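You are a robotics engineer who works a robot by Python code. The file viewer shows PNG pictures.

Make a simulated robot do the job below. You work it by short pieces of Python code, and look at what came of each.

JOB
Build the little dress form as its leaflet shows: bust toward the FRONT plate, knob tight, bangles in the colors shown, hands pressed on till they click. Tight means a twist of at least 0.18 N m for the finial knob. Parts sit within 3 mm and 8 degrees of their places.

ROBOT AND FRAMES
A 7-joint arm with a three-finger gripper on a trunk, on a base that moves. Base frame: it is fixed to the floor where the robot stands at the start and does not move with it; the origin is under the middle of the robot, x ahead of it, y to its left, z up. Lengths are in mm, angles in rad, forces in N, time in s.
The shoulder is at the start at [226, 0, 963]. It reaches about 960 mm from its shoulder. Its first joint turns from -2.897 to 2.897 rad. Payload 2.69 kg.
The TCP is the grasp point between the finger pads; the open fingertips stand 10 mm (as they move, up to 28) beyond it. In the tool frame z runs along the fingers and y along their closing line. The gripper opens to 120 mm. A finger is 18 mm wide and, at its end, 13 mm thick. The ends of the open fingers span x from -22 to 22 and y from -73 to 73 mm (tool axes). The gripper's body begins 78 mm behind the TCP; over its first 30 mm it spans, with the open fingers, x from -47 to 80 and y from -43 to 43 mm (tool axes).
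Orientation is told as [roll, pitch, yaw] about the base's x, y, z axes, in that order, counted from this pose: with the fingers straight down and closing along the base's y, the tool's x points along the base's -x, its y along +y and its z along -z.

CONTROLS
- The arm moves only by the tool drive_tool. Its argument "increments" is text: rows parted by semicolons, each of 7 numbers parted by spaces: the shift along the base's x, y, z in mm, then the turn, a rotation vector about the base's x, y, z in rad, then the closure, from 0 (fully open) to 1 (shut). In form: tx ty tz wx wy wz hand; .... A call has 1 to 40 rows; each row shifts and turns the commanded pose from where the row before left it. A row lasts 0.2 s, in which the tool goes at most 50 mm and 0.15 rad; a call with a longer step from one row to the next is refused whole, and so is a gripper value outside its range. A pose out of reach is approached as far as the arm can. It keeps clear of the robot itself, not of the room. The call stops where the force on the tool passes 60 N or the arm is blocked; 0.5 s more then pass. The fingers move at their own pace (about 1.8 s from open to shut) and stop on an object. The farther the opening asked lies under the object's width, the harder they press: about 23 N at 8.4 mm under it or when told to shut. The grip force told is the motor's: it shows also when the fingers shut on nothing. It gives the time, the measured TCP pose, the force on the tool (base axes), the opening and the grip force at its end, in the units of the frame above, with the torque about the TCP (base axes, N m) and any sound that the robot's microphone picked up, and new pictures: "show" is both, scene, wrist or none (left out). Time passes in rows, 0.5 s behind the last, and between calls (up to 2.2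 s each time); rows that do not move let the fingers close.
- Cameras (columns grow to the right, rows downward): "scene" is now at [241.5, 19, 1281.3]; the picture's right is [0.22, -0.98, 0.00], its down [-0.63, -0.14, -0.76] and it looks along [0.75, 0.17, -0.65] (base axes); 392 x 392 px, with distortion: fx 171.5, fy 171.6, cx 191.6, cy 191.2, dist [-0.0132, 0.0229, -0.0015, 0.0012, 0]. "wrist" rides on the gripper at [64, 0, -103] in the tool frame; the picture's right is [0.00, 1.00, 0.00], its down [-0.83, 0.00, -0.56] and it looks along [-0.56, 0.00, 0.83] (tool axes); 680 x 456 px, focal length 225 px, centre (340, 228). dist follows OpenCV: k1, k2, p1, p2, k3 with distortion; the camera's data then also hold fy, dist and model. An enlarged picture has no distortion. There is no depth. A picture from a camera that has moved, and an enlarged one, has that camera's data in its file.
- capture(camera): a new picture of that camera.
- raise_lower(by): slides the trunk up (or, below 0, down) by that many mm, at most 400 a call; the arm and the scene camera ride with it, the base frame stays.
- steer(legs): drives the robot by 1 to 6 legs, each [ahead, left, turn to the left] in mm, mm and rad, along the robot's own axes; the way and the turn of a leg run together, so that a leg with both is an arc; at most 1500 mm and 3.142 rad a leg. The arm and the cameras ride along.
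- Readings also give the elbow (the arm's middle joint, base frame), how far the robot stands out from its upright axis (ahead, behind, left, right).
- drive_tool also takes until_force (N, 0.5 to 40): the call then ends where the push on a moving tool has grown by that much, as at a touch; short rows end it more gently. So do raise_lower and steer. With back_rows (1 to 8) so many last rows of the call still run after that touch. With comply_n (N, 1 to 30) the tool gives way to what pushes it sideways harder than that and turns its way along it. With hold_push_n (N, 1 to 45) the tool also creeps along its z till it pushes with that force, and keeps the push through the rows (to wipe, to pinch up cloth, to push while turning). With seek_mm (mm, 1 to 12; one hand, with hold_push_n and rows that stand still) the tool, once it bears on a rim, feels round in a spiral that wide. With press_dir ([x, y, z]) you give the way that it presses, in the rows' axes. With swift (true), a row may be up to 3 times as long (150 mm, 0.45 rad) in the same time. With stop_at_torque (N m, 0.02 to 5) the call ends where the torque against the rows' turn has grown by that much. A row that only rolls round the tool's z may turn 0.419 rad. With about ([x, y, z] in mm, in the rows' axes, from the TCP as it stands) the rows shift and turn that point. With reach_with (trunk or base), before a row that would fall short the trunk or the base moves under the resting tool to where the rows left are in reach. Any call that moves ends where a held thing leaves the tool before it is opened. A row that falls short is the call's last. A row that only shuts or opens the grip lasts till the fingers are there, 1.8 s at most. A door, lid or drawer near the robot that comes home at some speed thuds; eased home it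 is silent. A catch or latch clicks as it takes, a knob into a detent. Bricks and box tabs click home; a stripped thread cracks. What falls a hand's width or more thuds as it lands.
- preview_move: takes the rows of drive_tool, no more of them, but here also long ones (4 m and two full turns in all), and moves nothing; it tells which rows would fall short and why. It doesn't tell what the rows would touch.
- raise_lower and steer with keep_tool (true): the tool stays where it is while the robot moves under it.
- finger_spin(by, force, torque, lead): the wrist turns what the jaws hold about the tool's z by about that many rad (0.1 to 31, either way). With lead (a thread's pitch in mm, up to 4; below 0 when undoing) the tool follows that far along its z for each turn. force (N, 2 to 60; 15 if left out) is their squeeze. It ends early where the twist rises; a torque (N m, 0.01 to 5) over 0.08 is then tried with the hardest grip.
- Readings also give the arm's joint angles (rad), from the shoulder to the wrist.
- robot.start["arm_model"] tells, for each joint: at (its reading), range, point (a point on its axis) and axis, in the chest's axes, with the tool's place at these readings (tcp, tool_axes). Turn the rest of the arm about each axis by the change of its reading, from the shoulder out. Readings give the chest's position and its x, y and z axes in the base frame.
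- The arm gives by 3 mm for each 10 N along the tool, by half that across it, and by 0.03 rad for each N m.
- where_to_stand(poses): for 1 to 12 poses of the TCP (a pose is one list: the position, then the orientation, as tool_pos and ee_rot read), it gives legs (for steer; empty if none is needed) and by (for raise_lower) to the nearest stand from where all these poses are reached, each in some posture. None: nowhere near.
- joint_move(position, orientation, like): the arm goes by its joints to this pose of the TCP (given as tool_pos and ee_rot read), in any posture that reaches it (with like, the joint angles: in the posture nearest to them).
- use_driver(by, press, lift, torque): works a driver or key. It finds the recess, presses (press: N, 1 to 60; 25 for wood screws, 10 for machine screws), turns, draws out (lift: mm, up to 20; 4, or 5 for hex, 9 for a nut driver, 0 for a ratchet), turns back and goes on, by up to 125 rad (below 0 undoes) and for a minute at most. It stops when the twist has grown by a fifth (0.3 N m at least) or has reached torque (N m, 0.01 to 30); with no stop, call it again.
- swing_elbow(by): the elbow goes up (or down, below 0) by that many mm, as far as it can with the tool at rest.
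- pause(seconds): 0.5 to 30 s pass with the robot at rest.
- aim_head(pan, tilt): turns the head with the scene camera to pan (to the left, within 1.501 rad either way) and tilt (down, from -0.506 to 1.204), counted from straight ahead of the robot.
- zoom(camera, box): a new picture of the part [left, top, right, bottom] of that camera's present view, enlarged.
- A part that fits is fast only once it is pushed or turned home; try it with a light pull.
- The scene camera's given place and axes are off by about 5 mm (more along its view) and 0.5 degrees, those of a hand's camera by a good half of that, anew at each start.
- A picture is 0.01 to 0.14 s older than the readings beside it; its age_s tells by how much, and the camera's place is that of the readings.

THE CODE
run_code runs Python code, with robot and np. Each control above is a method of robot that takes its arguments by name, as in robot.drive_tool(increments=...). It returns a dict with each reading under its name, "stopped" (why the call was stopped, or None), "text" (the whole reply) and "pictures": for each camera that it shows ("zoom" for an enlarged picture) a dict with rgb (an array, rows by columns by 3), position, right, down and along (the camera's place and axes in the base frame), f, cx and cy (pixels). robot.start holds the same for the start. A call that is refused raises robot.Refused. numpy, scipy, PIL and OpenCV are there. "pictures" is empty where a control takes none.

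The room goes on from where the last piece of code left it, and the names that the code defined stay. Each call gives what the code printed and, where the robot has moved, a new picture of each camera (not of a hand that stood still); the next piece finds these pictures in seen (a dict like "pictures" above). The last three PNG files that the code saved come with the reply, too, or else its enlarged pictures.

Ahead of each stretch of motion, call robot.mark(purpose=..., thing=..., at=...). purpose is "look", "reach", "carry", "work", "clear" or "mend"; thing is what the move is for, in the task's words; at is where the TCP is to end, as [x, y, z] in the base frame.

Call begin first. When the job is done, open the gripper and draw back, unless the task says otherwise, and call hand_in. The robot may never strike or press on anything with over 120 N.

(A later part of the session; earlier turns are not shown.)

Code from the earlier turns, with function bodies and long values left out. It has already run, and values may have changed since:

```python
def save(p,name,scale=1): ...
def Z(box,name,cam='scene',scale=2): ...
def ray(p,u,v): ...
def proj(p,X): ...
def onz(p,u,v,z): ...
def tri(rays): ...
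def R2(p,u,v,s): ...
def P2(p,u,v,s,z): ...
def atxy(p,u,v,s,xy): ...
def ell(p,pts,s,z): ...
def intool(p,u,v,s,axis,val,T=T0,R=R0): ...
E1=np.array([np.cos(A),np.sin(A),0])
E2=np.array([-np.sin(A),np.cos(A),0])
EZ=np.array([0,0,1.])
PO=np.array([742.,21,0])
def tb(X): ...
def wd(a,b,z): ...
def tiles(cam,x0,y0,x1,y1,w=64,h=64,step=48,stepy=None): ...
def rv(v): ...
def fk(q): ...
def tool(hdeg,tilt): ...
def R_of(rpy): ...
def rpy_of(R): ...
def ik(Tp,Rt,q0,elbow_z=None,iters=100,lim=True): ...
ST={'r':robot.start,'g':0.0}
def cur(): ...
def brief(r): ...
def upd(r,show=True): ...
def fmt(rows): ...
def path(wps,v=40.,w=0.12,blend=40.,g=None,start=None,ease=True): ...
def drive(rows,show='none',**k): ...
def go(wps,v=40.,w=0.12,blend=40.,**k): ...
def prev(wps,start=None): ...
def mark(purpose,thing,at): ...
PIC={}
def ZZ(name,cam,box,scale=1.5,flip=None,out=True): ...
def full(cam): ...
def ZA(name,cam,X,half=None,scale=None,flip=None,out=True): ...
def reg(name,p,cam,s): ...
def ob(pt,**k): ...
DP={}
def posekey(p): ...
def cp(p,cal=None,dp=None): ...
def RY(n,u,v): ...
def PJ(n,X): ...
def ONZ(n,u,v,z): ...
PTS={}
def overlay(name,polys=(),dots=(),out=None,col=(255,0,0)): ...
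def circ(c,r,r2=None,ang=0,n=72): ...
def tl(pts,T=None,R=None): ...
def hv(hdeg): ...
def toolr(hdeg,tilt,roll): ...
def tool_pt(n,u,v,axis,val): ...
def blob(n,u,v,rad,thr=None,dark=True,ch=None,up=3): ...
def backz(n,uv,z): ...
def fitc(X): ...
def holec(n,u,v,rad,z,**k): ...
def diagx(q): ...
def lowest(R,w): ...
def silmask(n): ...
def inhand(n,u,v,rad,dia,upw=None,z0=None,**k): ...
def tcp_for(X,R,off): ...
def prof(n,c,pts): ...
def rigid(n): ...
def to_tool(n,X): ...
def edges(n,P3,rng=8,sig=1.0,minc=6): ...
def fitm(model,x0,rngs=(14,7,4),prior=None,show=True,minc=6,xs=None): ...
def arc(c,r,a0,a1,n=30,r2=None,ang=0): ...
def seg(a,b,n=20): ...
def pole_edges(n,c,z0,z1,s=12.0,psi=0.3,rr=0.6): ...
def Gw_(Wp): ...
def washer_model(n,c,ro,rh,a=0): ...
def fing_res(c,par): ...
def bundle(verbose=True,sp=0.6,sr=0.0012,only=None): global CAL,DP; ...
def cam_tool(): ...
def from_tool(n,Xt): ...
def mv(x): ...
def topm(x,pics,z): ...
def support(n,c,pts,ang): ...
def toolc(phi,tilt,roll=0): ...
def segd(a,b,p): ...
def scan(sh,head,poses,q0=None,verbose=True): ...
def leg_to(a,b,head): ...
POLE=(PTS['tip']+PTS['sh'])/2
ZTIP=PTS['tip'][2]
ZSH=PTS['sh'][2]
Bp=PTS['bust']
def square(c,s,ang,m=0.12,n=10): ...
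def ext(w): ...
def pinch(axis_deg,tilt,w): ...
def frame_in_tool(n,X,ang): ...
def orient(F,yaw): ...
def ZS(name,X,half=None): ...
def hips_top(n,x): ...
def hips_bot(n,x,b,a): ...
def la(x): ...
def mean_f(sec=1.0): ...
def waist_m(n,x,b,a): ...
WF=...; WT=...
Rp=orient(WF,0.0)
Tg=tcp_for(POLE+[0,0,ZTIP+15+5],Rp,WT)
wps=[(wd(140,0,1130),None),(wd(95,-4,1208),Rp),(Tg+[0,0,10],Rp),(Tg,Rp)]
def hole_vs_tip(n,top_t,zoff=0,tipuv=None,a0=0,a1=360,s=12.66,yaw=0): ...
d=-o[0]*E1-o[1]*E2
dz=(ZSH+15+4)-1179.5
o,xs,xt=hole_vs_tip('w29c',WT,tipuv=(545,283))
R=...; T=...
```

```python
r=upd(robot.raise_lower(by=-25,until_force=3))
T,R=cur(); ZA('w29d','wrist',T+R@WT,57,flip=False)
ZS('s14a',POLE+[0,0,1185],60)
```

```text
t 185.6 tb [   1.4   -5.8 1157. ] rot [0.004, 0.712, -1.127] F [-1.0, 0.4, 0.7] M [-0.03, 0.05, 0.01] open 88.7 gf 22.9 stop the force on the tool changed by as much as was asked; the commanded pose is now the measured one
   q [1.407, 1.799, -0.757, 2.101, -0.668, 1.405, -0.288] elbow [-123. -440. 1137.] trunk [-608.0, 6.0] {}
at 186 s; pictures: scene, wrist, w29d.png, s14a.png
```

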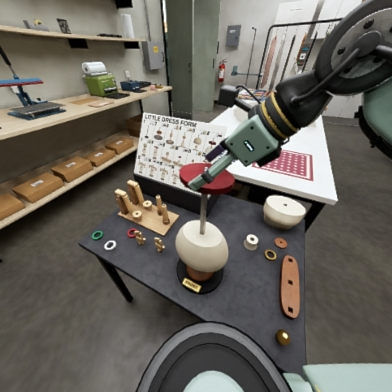

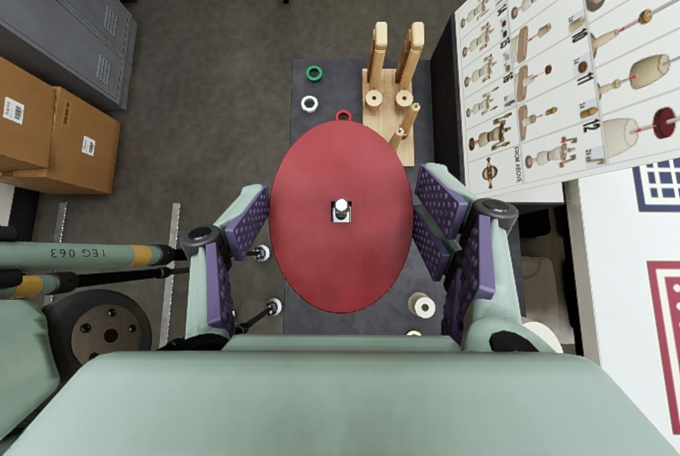

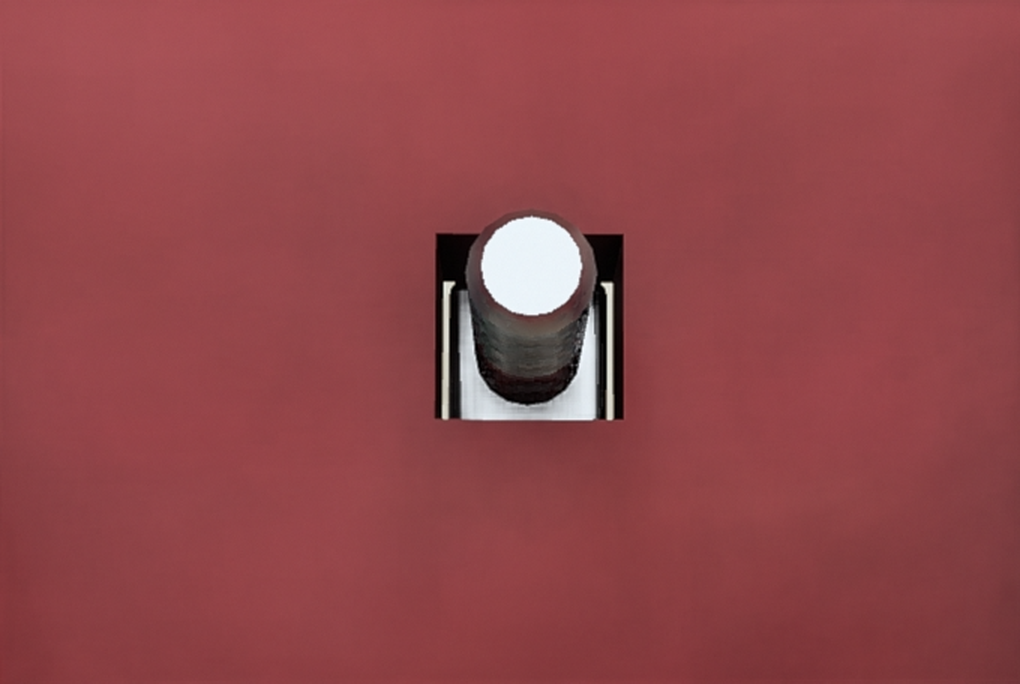

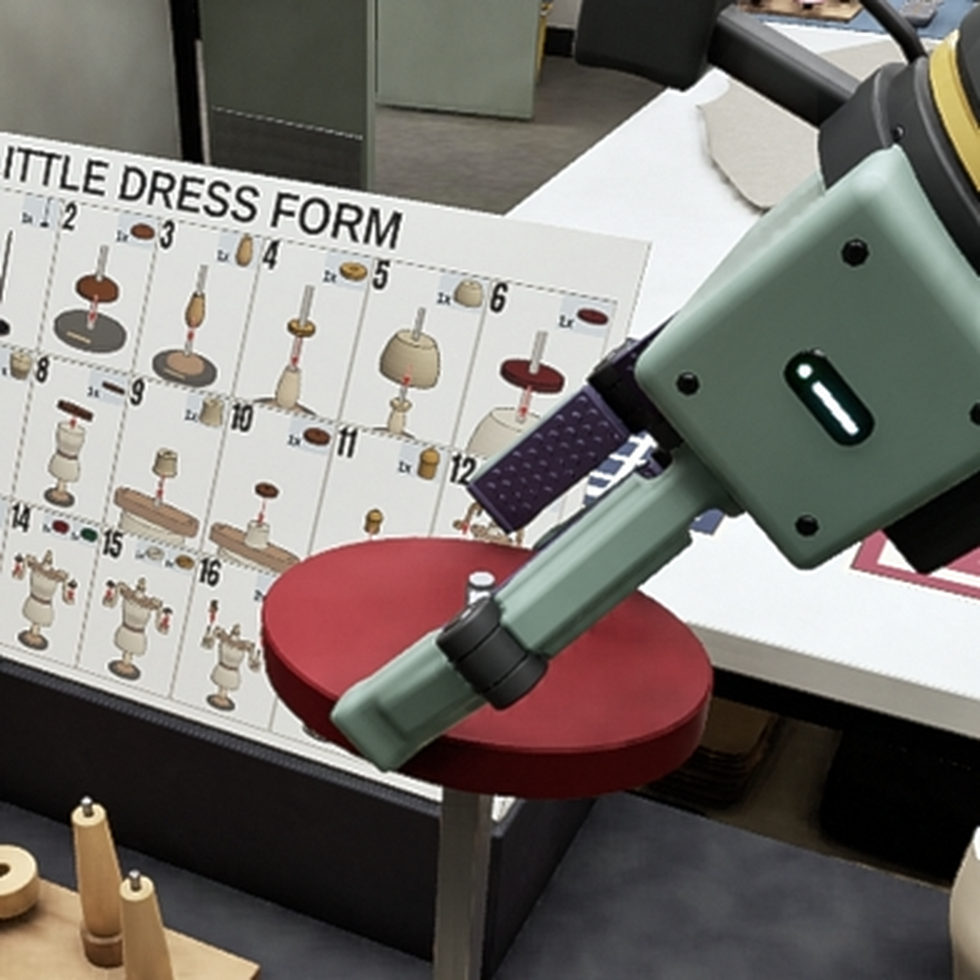

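```python
d=0.55*E2
r=drive([[d[0],d[1],0,0,0,0,.35]]+[[0,0,-1.2,0,0,0,.35]]*7,until_force=3)
T,R=cur(); ZA('w29e','wrist',T+R@WT,57,flip=False)
```

```text
t 187.5 tb [   1.2   -6.5 1149.2] rot [0.006, 0.711, -1.131] F [0.5, -1.4, -0.7] M [0.0, 0.01, 0.03] open 88.7 gf 22.9 stop None
   q [1.412, 1.787, -0.768, 2.122, -0.679, 1.396, -0.288] elbow [-121. -440. 1132.] trunk [-608.0, 6.0] {"joints allow a turn about the tool's z of": [0.698, -3.142]}
at 187 s; pictures: scene, wrist, w29e.png
```

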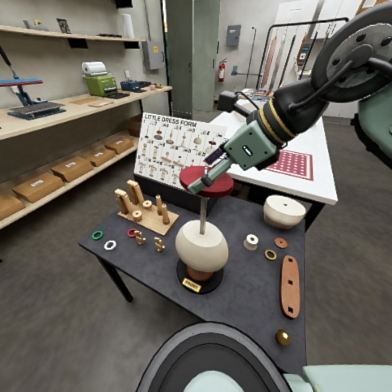

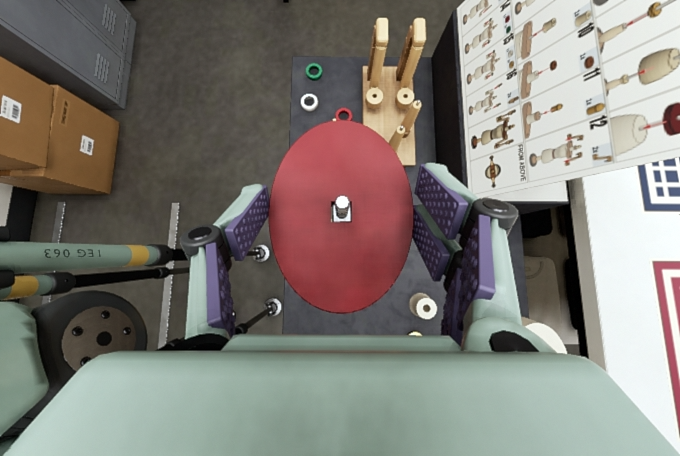

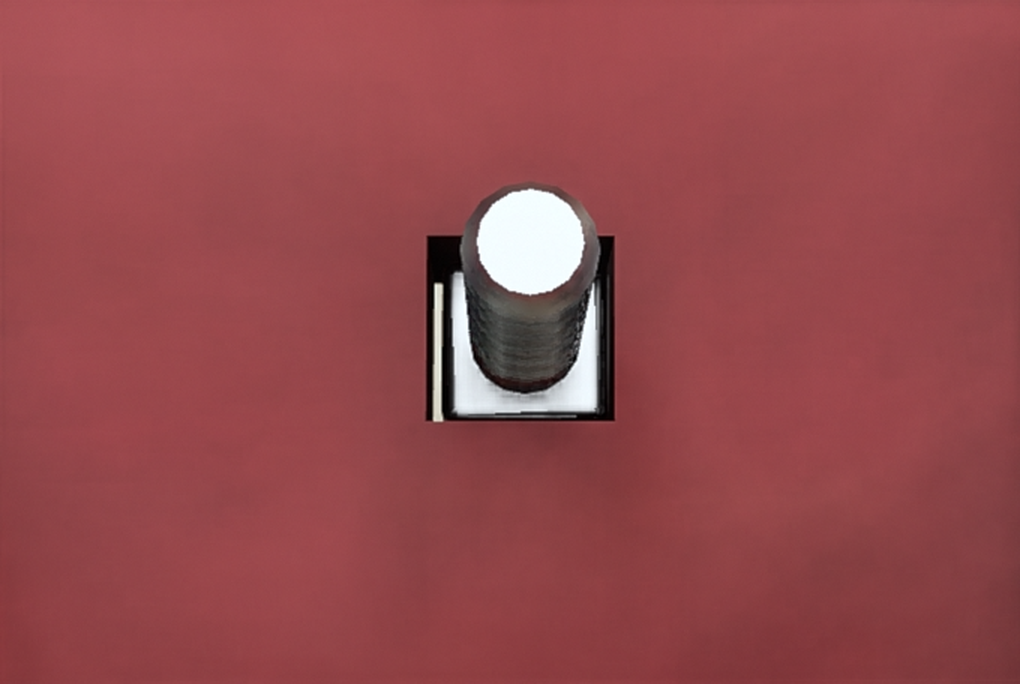

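```python
r=upd(robot.raise_lower(by=-(ST['r']['tool_pos'][2]-965),until_force=5)); F,M=mean_f(0.5)
T,R=cur(); print('bottom',(T+R@WT)[2]-15); ZS('s14b',POLE+[0,0,1000],60)
```

```text
t 198.6 tb [  2.4  -6.2 971.6] rot [0.005, 0.712, -1.129] F [-0.4, 0.5, 0.1] M [0.05, -0.01, 0.0] open 88.7 gf 23.0 stop the force on the tool changed by as much as was asked; the commanded pose is now the measured one
   q [1.41, 1.789, -0.768, 2.119, -0.679, 1.396, -0.288] elbow [-120. -440.  955.] trunk [-431.0, 182.0] {}
F [-0.31  0.08  0.29] M [0.057 0.028 0.   ] tb [  2.4  -6.2 971.6] [0.005, 0.712, -1.129] ['mean force']
bottom 940.6402346049462
at 199 s; pictures: scene, wrist, s14b.png
```

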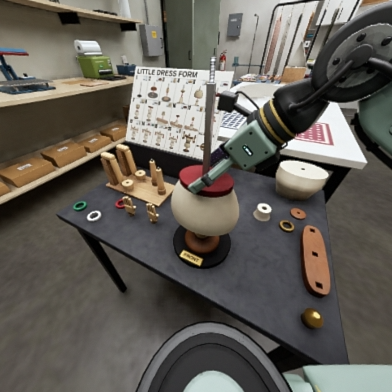

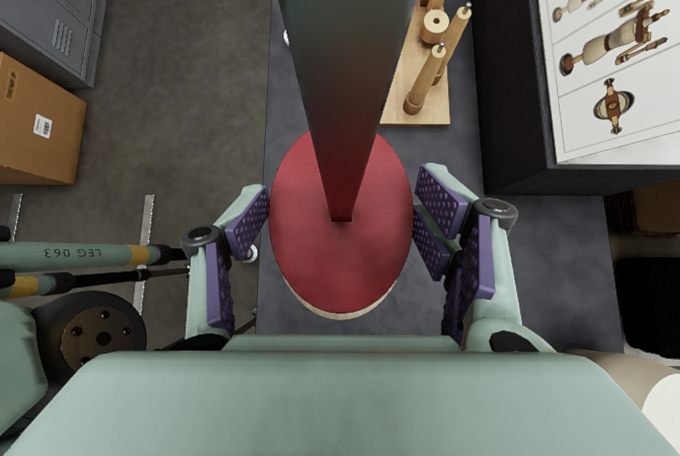

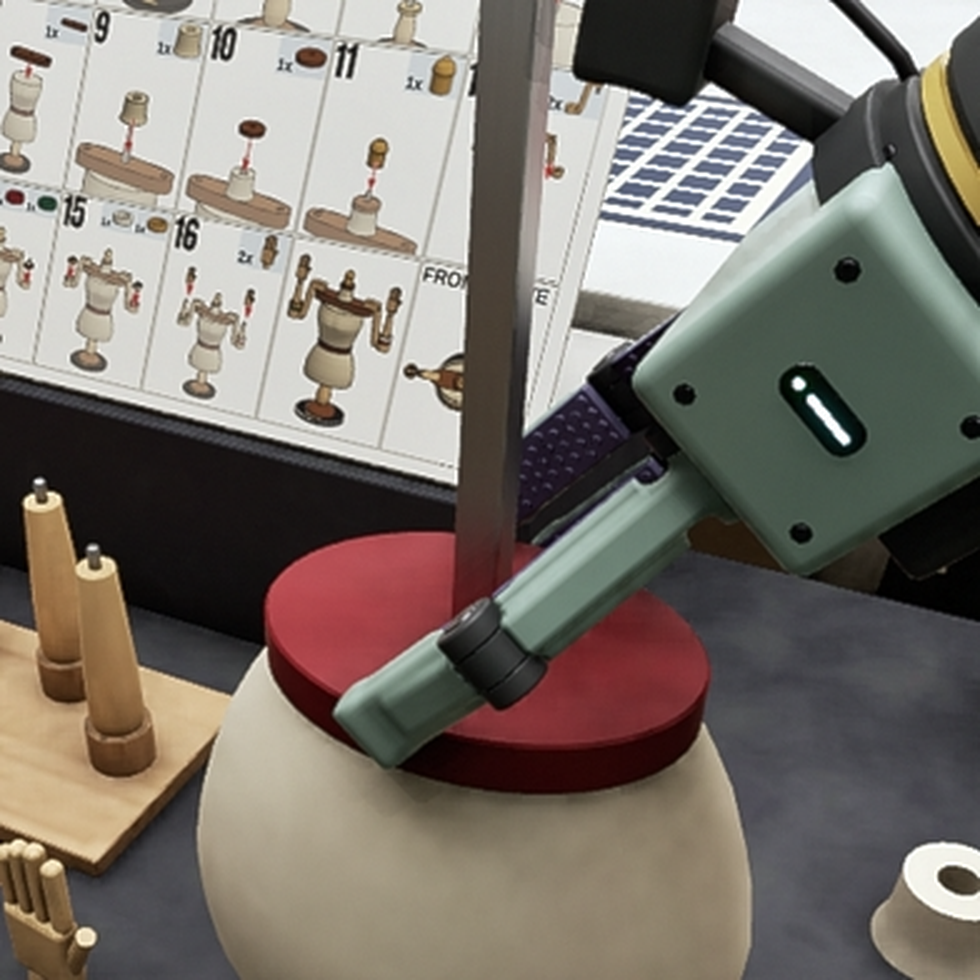

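```python
T,R=cur(); P1=T-E2*85+[0,0,25]
mark('clear','red waist disc (step 6)',P1)
r=drive([[0,0,0,0,0,0,0.1]])
r=go([(P1,None,0)],v=28)
yb=-1.25; Rb=toolc(90+yb,47); hb=hv(90+yb)
Gb=tcp_for([Bp[0],Bp[1],822],Rb,[-9,0,12]); print(tb(Gb))
pre=Gb+[0,0,60]-hb*35
mark('reach','bust (step 7)',Gb)
wps=[(wd(200,-220,985),Rb,0),(pre,Rb,0)]
prev(wps+[(Gb,Rb)])
r=go(wps,v=38,blend=70,show='both')
ZZ('w30a','wrist',[190,80,490,330],flip=False)
```

```text
t 199.9 tb [  2.4  -6.3 971.6] rot [0.005, 0.712, -1.129] F [-0.6, 0.1, -0.9] M [-0.01, 0.01, 0.03] open 107.7 gf 0.2 stop None
   q [1.41, 1.787, -0.768, 2.119, -0.679, 1.396, -0.288] elbow [-120. -440.  955.] trunk [-431.0, 182.0] {'mean force': [0.32, 0.37, 0.1], "joints allow a turn about the tool's z of": [0.698, -3.142]}
t 201.5 tb [  2.8 -90.6 997.6] rot [0.007, 0.716, -1.13] F [-0.3, 0.4, 0.0] M [0.01, 0.01, 0.01] open 117.5 gf 0.1 stop None
   q [1.522, 1.714, -0.688, 2.011, -0.614, 1.604, -0.4] elbow [-156. -461.  932.] trunk [-431.0, 182.0] {"joints allow a turn about the tool's z of": [1.047, -2.967]}
[ 366.979 -228.352  836.766]
would fall short: row 2, 3 (row 2: joint 6 at its end (1 is at the shoulder); short by 26.0 mm and 0.0 rad; another posture of the arm reaches the last pose; with reach_with the robot looks for a place from which the rows are in reach)
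t 204.7 tb [ 341.1 -257.5  907.3] rot [-0.005, 0.817, -1.161] F [-0.1, 0.2, -0.2] M [-0.02, 0.01, -0.01] open 117.5 gf 0.0 stop None
   q [0.813, 1.829, -1.143, 0.223, -1.049, 2.032, -1.513] elbow [  27. -288.  960.] trunk [-431.0, 182.0] {'out of reach, approached as far as the arm can': 'row 13 (row 13: joint 6 at its end (1 is at the shoulder); short by 19.0 mm and 0.0 rad)', "joints allow a turn about the tool's z of": [4.538, -1.396]}
at 205 s; pictures: scene, wrist, w30a.png
```

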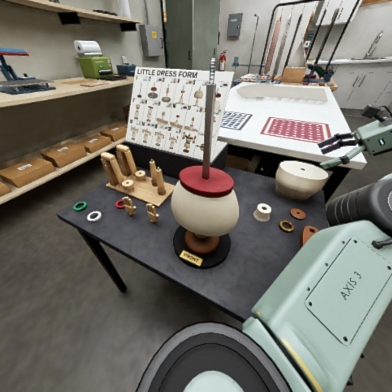

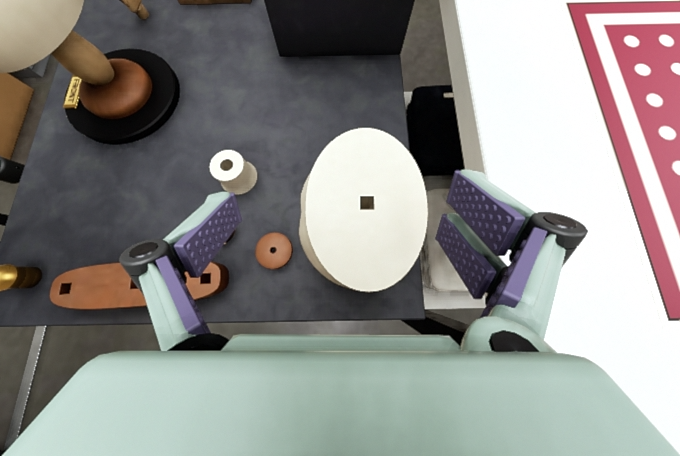

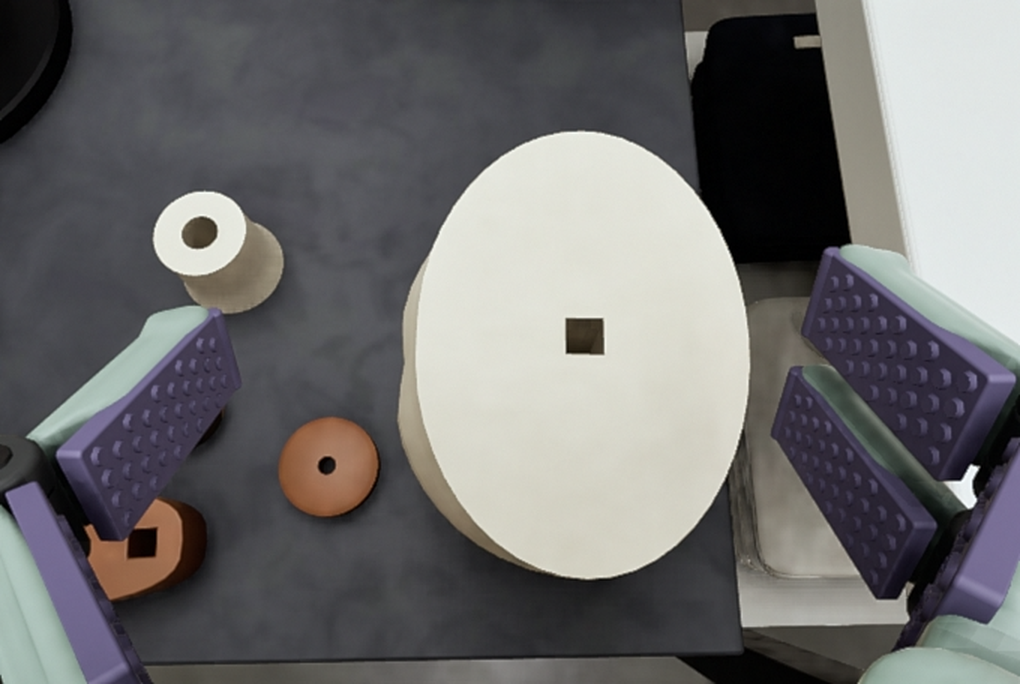

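```python
print(ST['r']['text'][-420:])
xb=fitm(lambda x:[('w30a',circ(wd(x[0],x[1],Bp[2]),x[2],x[3],x[4],n=80))]+[('w30a',P) for P in square(wd(x[0],x[1],Bp[2]),12.7,x[4])],[*tb(Bp)[:2],54.7,76.5,-1.2],rngs=(8,4,3),show=False)
for uv in [(403,325),(403,365),(399,410)]:
    print([ (z,(tb(ONZ('w30a',*uv,z))-[xb[0],xb[1],0])[:2].round(1)) for z in (820,810,800,790)])
x0,y0,h0=ST['r']['robot x, y, heading']; d=rv(-EZ*h0)@(45*E1-15*E2)
mark('mend','bust (step 7)',cur()[0])
r=upd(robot.steer(legs=[[float(d[0]),float(d[1]),0.0]],keep_tool=True)); print(tb([*r['robot x, y, heading'][:2],0]))
```

```text
13: joint 6 at its end (1 is at the shoulder); short by 19.0 mm and 0.0 rad)
joints allow a turn about the tool's z of: [4.538, -1.396]
trunk travel left (down, up): [-431.0, 182.0]
robot x, y, heading: [366.7, -369.0, 0.699]
stands out: [874.0, 306.0, 306.0, 507.0]
chest position: [463.3, -286.0, 853.0]
chest axes: [[0.7649, 0.6441, -0.0001], [-0.6441, 0.7649, 0.0], [0.0, 0.0001, 1.0]]
head pan, tilt: [0.218, 0.702]
fit [ 365.39 -226.41   54.38   76.32   -1.65] sd [0.07 0.06 0.09 0.08 0.17] med res 0.5 n 116
[(820, array([-61.3,  10.5])), (810, array([-63.1,  14.2])), (800, array([-64.9,  17.9])), (790, array([-66.8,  21.6]))]
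[(820, array([-61. ,  -4.3])), (810, array([-62.8,  -1.2])), (800, array([-64.6,   1.8])), (790, array([-66.4,   4.8]))]
[(820, array([-62. , -20.3])), (810, array([-63.9, -18. ])), (800, array([-65.7, -15.8])), (790, array([-67.6, -13.6]))]
t 207.5 tb [ 340.6 -257.6  908.5] rot [-0.008, 0.818, -1.161] F [0.0, -0.2, -0.1] M [0.02, -0.01, -0.01] open 117.5 gf 0.2 stop None
   q [1.141, 1.71, -1.114, 0.906, -0.892, 1.845, -1.208] elbow [   8. -401.  924.] trunk [-433.0, 180.0] {}
[-457.942 -207.838    0.   ]
at 208 s; pictures: scene, wrist
```

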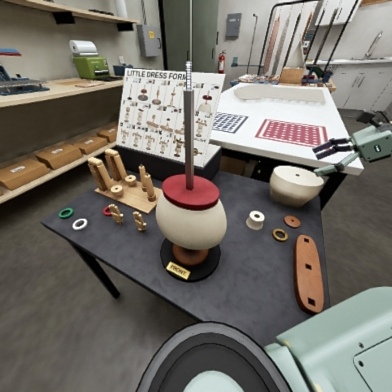

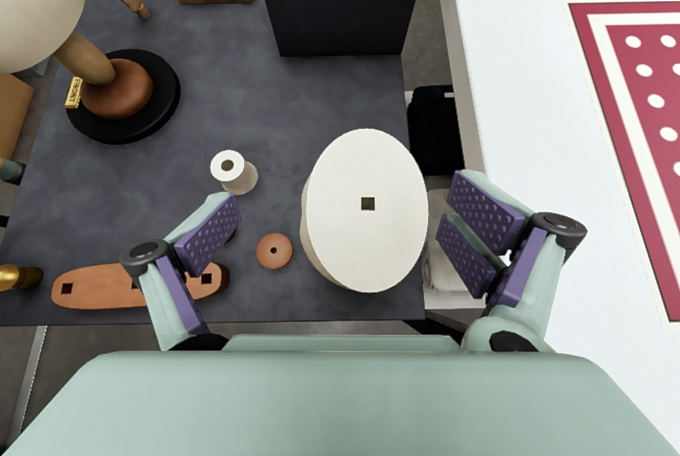

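```python
yb=-1.5; Rb=toolc(90+yb,47); hb=hv(90+yb); CB=np.array([-9,0,ext(114)])
def Gb_(B): return tcp_for(np.r_[B[:2],B[2]-14.5]-hv(yb)*2.3+hb*2,Rb,CB)
Gb=Gb_(Bp); print(tb(Gb))
def okp(wps):
    t=prev(wps)['text']; assert 'every row is in reach' in t
okp([(Gb+[0,0,32],Rb),(Gb,Rb)])
mark('reach','bust (step 7)',Gb)
rows=path([(Gb+[0,0,40],Rb),(Gb+[0,0,30],Rb)],v=20,blend=8)
for i,rw in enumerate(rows): rw[6]=0.07 if i<2 else 0.0
r=drive(rows)
ZZ('w31a','wrist',[170,60,510,338],flip=False)
def bust_m(n,x,a0=0,a1=360): c=wd(*x[:3]); return [(n,arc(c,54.5,a0,a1,80,76.4,x[3]))]+[(n,P) for P in square(c,12.7,x[3])]
xb=fitm(lambda x:bust_m('w31a',x,-30,210),[*tb(Bp),yb],rngs=(12,6,3))
T,R=cur(); Bc=T+R@to_tool('w31a',wd(*xb[:3])); print(tb(Bc),tb(Gb_(Bc)-T+PO))
```

```text
[ 364.703 -226.995  835.753]
every row is in reach
t 209.1 tb [ 364.8 -225.9  866.5] rot [0.003, 0.821, -1.159] F [0.4, 1.1, 0.8] M [0.02, -0.01, 0.01] open 120.0 gf 0.0 stop None
   q [1.101, 1.646, -1.147, 0.951, -0.934, 1.749, -1.208] elbow [  23. -392.  896.] trunk [-433.0, 180.0] {"joints allow a turn about the tool's z of": [4.538, -1.92]}
fit [ 365.1  -225.67  834.06   -1.99] sd [0.06 0.09 0.12 0.18] med res 0.36 n 98
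[ 364.27  -224.866  834.058] [ -2.857  -0.21  -31.52 ]
at 209 s; pictures: scene, wrist, w31a.png
```

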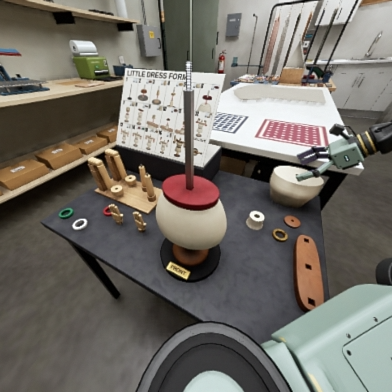

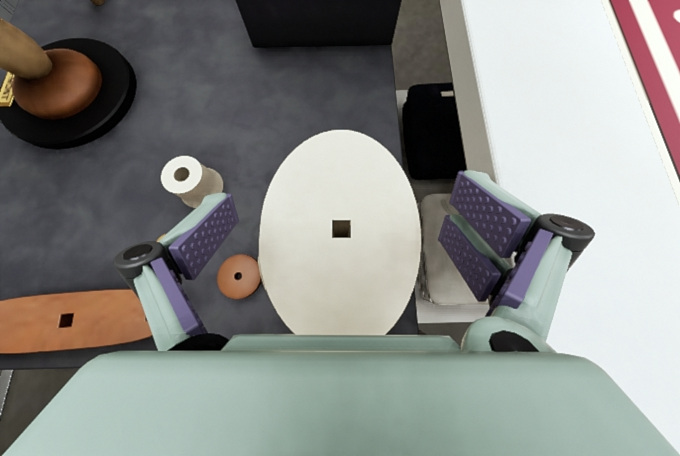

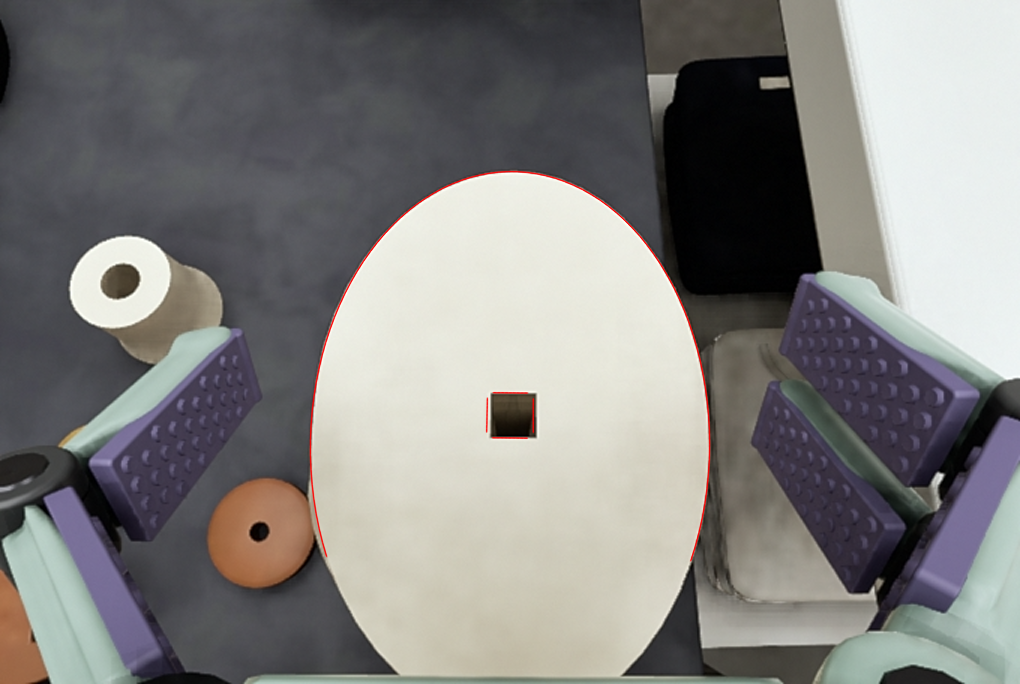

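```python
d=Gb_(Bc)-T
r=drive([[d[0],d[1],-2.5,0,0,0,0],[0,0,-4,0,0,0,0]]+[[0,0,(d[2]+6.5)/5,0,0,0,0]]*5,until_force=3)
ZZ('w31b','wrist',[150,40,530,338],flip=False)
def bust_m(n,x,a0=0,a1=360): c=wd(*x[:3]); return [(n,arc(c-hv(x[3])*0.9,54.5,a0,a1,80,76.4,x[3]))]+[(n,P) for P in square(c,12.7,x[3])]
xb=fitm(lambda x:bust_m('w31b',x,-20,200),[*tb(Bp)-[1,0,0],yb],rngs=(12,6,3))
T,R=cur(); Bc=T+R@to_tool('w31b',wd(*xb[:3]))-hv(yb)*0.9; print(tb(Bc),tb(Gb_(Bc)-T+PO))
```

```text
t 210.9 tb [ 362.  -226.6  835.2] rot [0.003, 0.821, -1.159] F [-0.2, -0.1, 0.0] M [0.02, 0.0, 0.03] open 120.0 gf 0.1 stop None
   q [1.134, 1.592, -1.162, 1.016, -0.956, 1.712, -1.216] elbow [  17. -402.  878.] trunk [-433.0, 180.0] {"joints allow a turn about the tool's z of": [4.712, -1.745]}
fit [ 367.02 -225.83  833.46   -2.14] sd [0.04 0.07 0.09 0.16] med res 0.3 n 120
[ 364.704 -223.88   833.311] [ 0.331  1.477 -0.967]
at 211 s; pictures: scene, wrist, w31b.png
```

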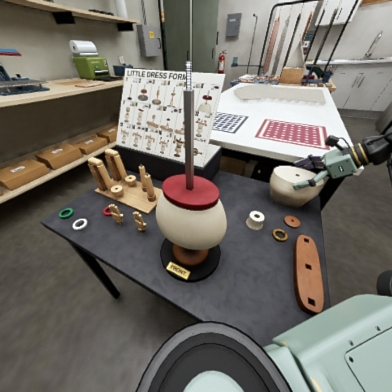

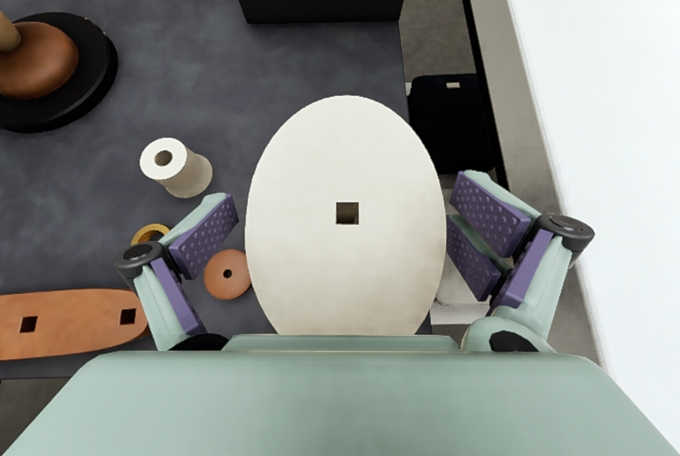

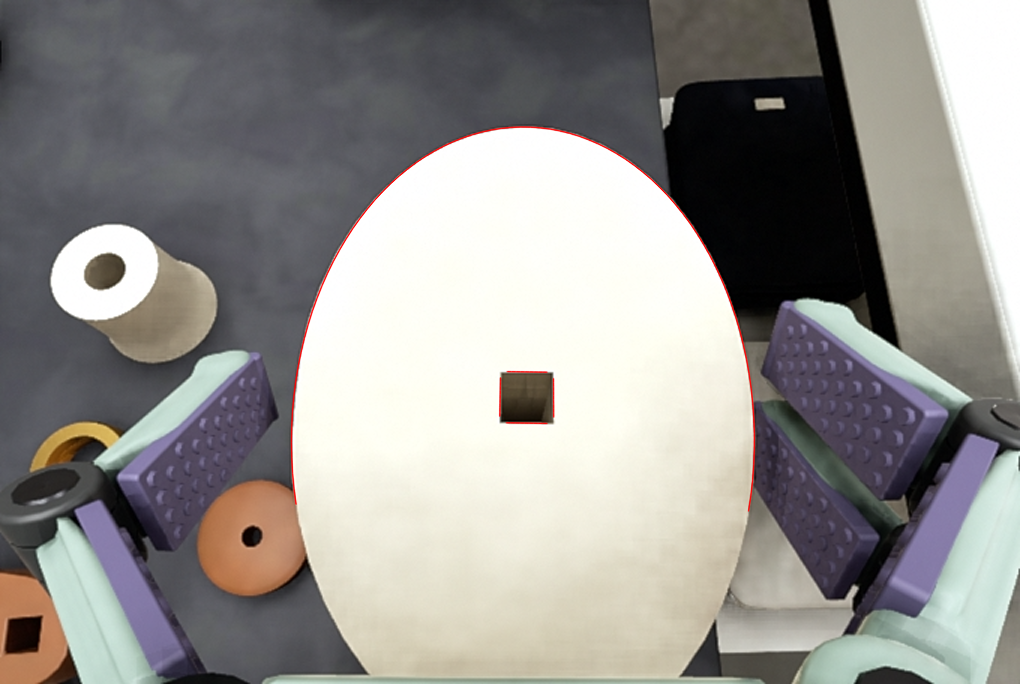

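```python
d=Gb_(Bc)-T
r=drive([[d[0],d[1],d[2]-0.5,0,0,0,0],[0,0,0,0,0,0,0.14],[0,0,0,0,0,0,0.14]])
ZZ('w31c','wrist',[170,80,510,308],flip=False)
mark('carry','bust (step 7)',POLE+[0,0,1070])
r=drive([[0,0,1.5,0,0,0,0.14],[0,0,3,0,0,0,0.14],[0,0,4.5,0,0,0,0.14],[0,0,3,0,0,0,0.14],[0,0,0,0,0,0,0.14],[0,0,0,0,0,0,0.14]])
ZZ('w31d','wrist',[170,80,510,308],flip=False)
for n in ('w31c','w31d'):
    x0=tb(from_tool(n,to_tool('w31b',wd(*xb[:3]))-R.T@d))
    x=fitm(lambda x:bust_m(n,x,-20,200),[*x0,-2],rngs=(12,6,3),show=False); print(to_tool(n,wd(*x[:3])))
    if n=='w31c': BT,BF=frame_in_tool(n,wd(*x[:3]),x[3])
```

```text
t 212.0 tb [ 362.3 -226.5  835.1] rot [0.004, 0.821, -1.159] F [0.6, -0.7, 0.6] M [0.0, 0.01, 0.03] open 112.9 gf 21.8 stop None
   q [1.134, 1.59, -1.164, 1.019, -0.956, 1.709, -1.216] elbow [  17. -402.  878.] trunk [-433.0, 180.0] {'mean force': [0.13, -1.01, 1.08], "joints allow a turn about the tool's z of": [4.712, -1.745]}
t 213.4 tb [ 362.9 -224.8  845.8] rot [0.003, 0.821, -1.159] F [-0.7, -0.4, -3.2] M [0.01, 0.04, 0.0] open 112.9 gf 21.5 stop None
   q [1.126, 1.607, -1.155, 1.0, -0.949, 1.723, -1.21] elbow [  15. -400.  882.] trunk [-433.0, 180.0] {'mean force': [0.03, -0.08, -2.43], "joints allow a turn about the tool's z of": [4.712, -1.92]}
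fit [ 365.98 -225.06  833.47   -2.07] sd [0.03 0.05 0.07 0.13] med res 0.31 n 120
[0.51  2.822 1.524]
fit [ 367.26 -226.44  844.7    -2.13] sd [0.03 0.05 0.07 0.13] med res 0.32 n 120
[0.522 2.853 1.505]
at 213 s; pictures: scene, wrist, w31c.png, w31d.png
```

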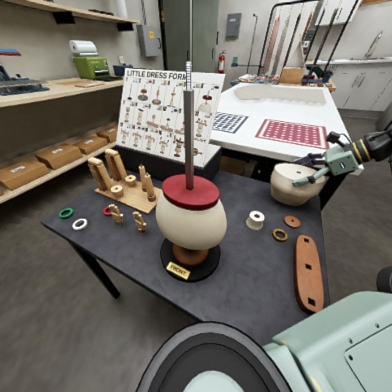

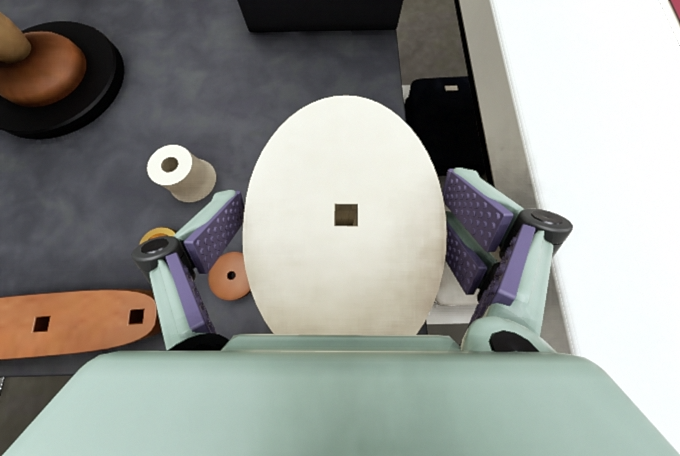

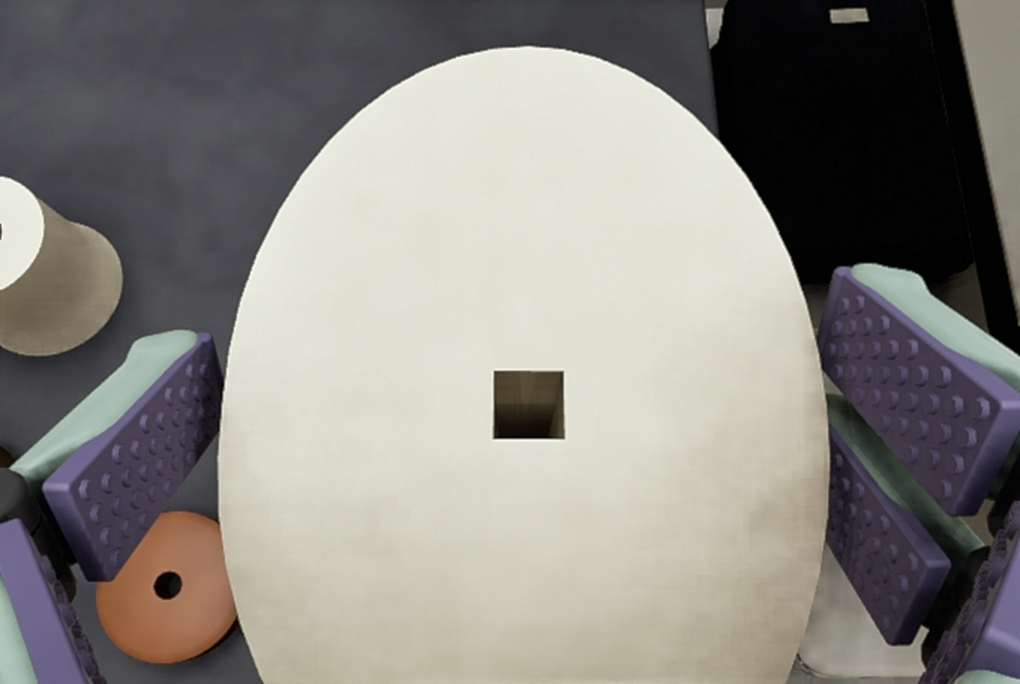

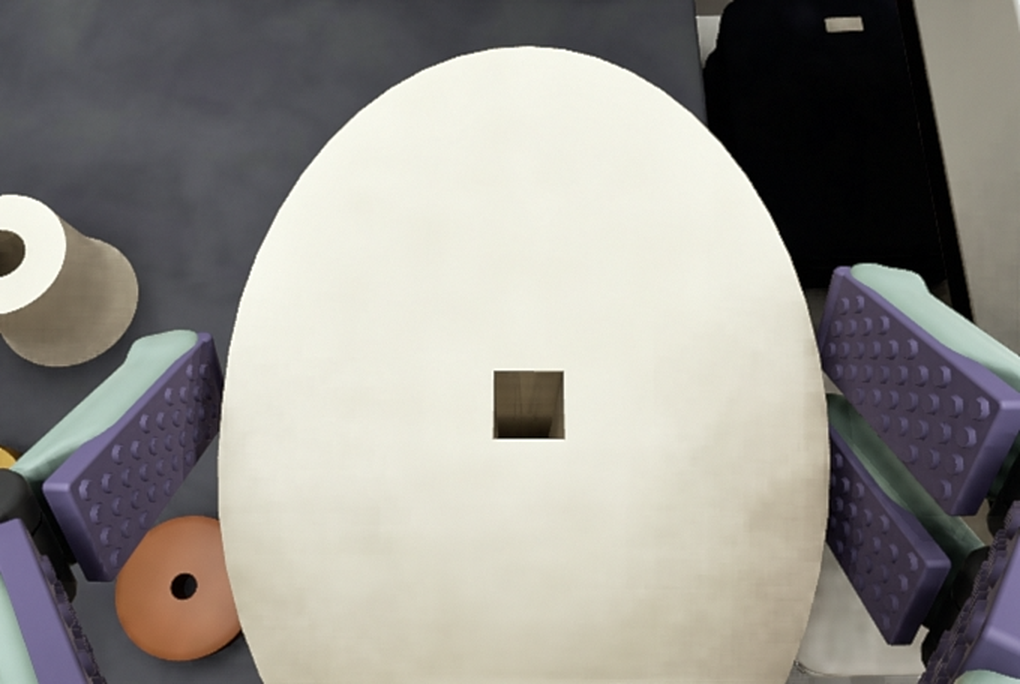

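```python
r=upd(robot.raise_lower(by=177))
ZA('s15a','scene',POLE+[0,0,1140]); ZA('s15b','scene',wd(170,-240,740),45); ZA('s15c','scene',wd(100,300,800),40)
for n in ('s15a','s15b','s15c'): overlay(n,[],[PTS[k] for k in ('tip','sh','neck','cap','gold','barF','barM','barN','el1','el2','pinA','pinB')])
HB=Bp[2]-720.4; Rp=orient(BF,0.0); Tg=tcp_for(POLE+[0,0,ZTIP+HB+8],Rp,BT); print(tb(Tg))
wps=[(wd(250,-130,1230),None),(wd(120,-30,1295),Rp),(Tg+[0,0,8],Rp),(Tg,Rp)]
prev(wps+[(Tg-[0,0,50],Rp)])
```

```text
t 216.4 tb [ 363.4 -225.8 1021.9] rot [0.003, 0.821, -1.16] F [0.1, 0.4, -2.9] M [-0.02, -0.02, -0.01] open 112.9 gf 21.7 stop None
   q [1.129, 1.613, -1.166, 1.002, -0.939, 1.717, -1.213] elbow [  19. -404. 1062.] trunk [-610.0, 3.0] {}
[  -0.053   -2.046 1280.936]
every row is in reach
at 216 s; pictures: scene, wrist, s15a.png, s15b.png, s15c.png
```

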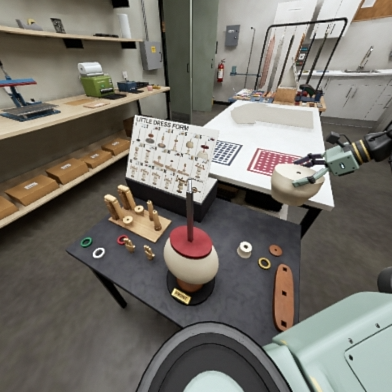

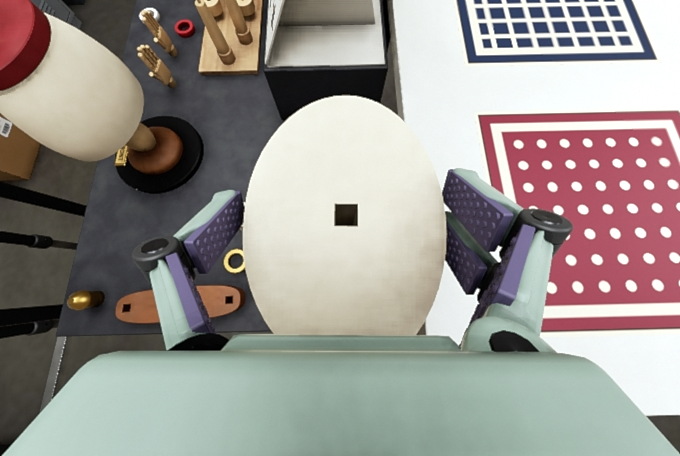

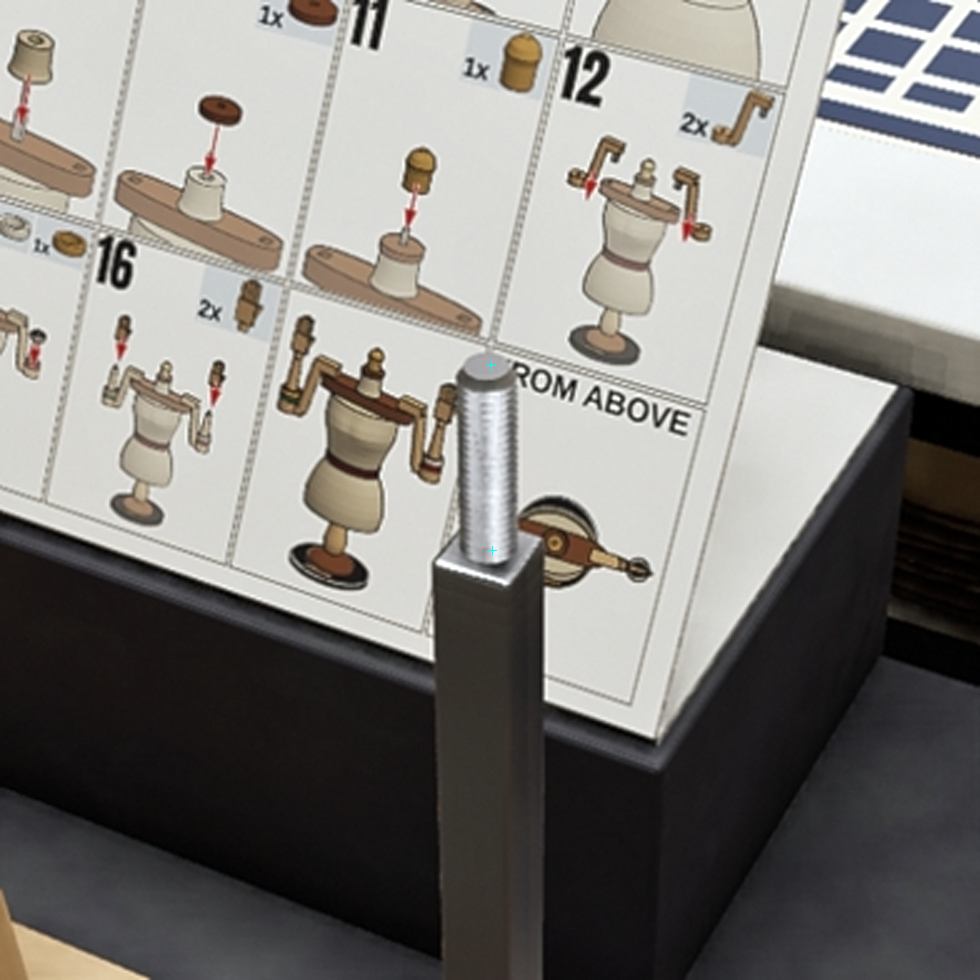

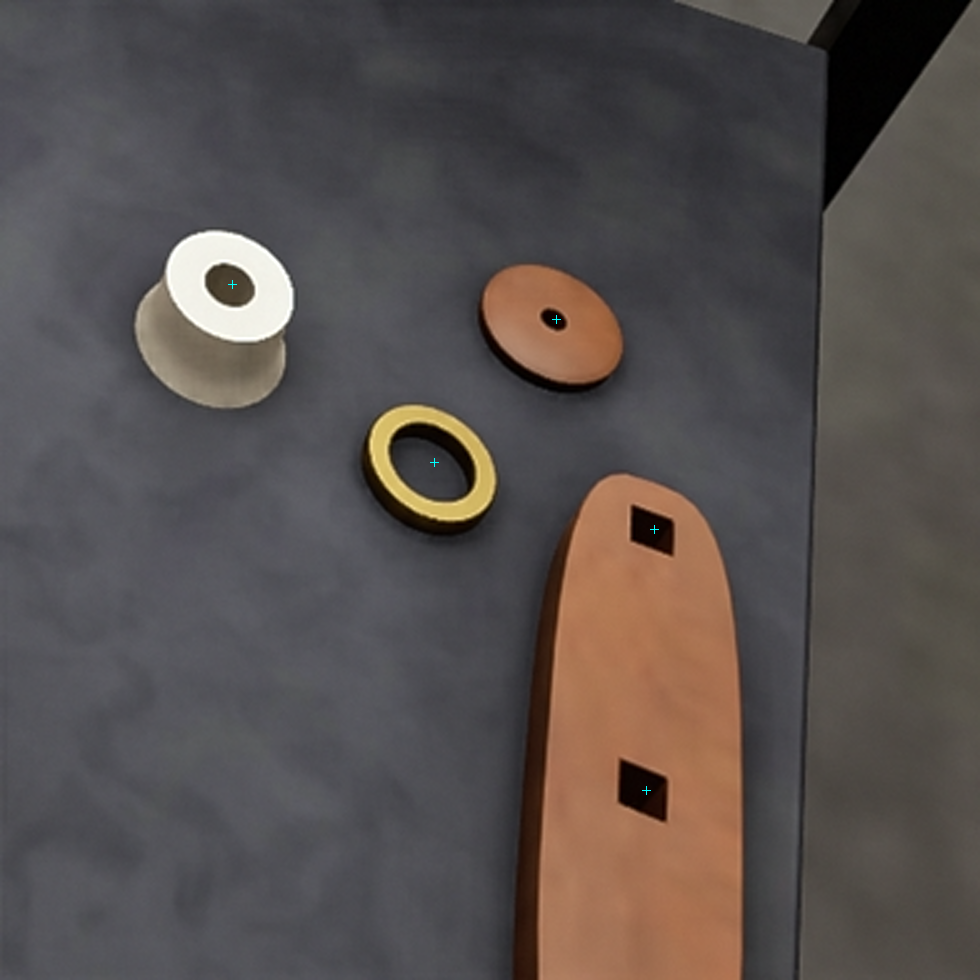

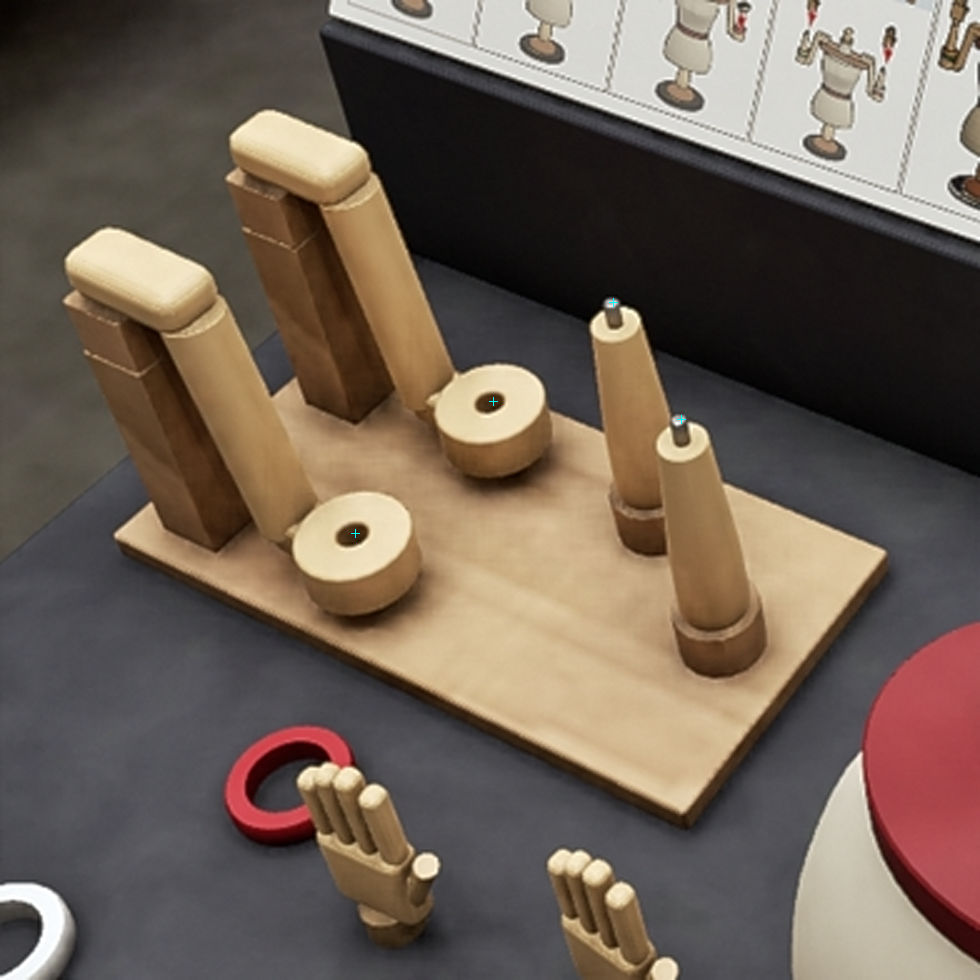

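```python
ob('tip',s15a=(487,366)); ob('sh',s15a=(489.5,552)); ob('neck',s15b=(230,285)); ob('cap',s15b=(553.5,319)); ob('gold',s15b=(432.5,463)); ob('barF',s15b=(652,530.5)); ob('barM',s15b=(643,790.5)); ob('el1',s15c=(352,534.5)); ob('el2',s15c=(490,402.5)); ob('pinA',s15c=(611.5,303)); ob('pinB',s15c=(679,420.5))
bundle(only=['tip','sh']); SREF='s15a'; print(DP[posekey(PIC['s15a'])])
POLE=(PTS['tip']+PTS['sh'])/2; POLE[2]=0; ZTIP=PTS['tip'][2]; ZSH=PTS['sh'][2]
Tg=tcp_for(POLE+[0,0,ZTIP+HB+8],Rp,BT); wps=[(wd(250,-130,1230),None),(wd(120,-30,1295),Rp),(Tg+[0,0,8],Rp),(Tg,Rp)]
r=go(wps,v=30,blend=50)
T,R=cur(); ZZ('w32a','wrist',[170,80,510,308],flip=False); print('by reading',tb(T+R@BT),'by camera reading',tb(from_tool('w32a',BT)), rpy_of(Rp))
ZS('s16a',POLE+[0,0,1215],66)
Xt=T+R@BT; overlay('s16a',[circ(Xt-E1*0.9,54.5,76.4,0),circ(Xt-[0,0,HB],43.1,58.2,0)]+square(Xt,12.66,0)+[P for _,P in pole_edges('s16a',POLE,1050,1125,11.85,0)])
```

```text
tip [   2.8   -0.6 1157.9] sd [0.4 0.3 0.5] res [1.1, 0.7, 1.6, 0.2, 0.9, 1.3, 0.8]
sh [   2.6   -0.5 1127.4] sd [0.4 0.3 0.5] res [1.4, 0.9, 0.7, 0.4, 0.6, 0.1, 1.3, 0.9]
scene [-1.441  3.013  1.546] [4.054 3.299 4.473] [0.544 0.644 0.663] 
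wrist [0.033 1.497 0.608] [-2.911 -4.606 -0.42 ] [0.214 0.414 0.472] cost 110.4
[ 0.189 -0.048  0.078 -0.    -0.    -0.001]
t 221.1 tb [  -1.    -2.8 1282.9] rot [0.001, 0.817, -1.121] F [-1.2, 0.3, -1.9] M [-0.01, 0.01, 0.0] open 112.9 gf 21.3 stop None
   q [1.356, 1.958, -0.552, 1.895, -0.506, 1.447, -0.18] elbow [ -78. -427. 1195.] trunk [-610.0, 3.0] {"joints allow a turn about the tool's z of": [0.0, -3.316]}
by reading [   1.808   -1.35  1282.231] by camera reading [   2.49    -3.236 1282.039] [ 0.004  0.82  -1.12 ]
at 221 s; pictures: scene, wrist, w32a.png, s16a.png
```

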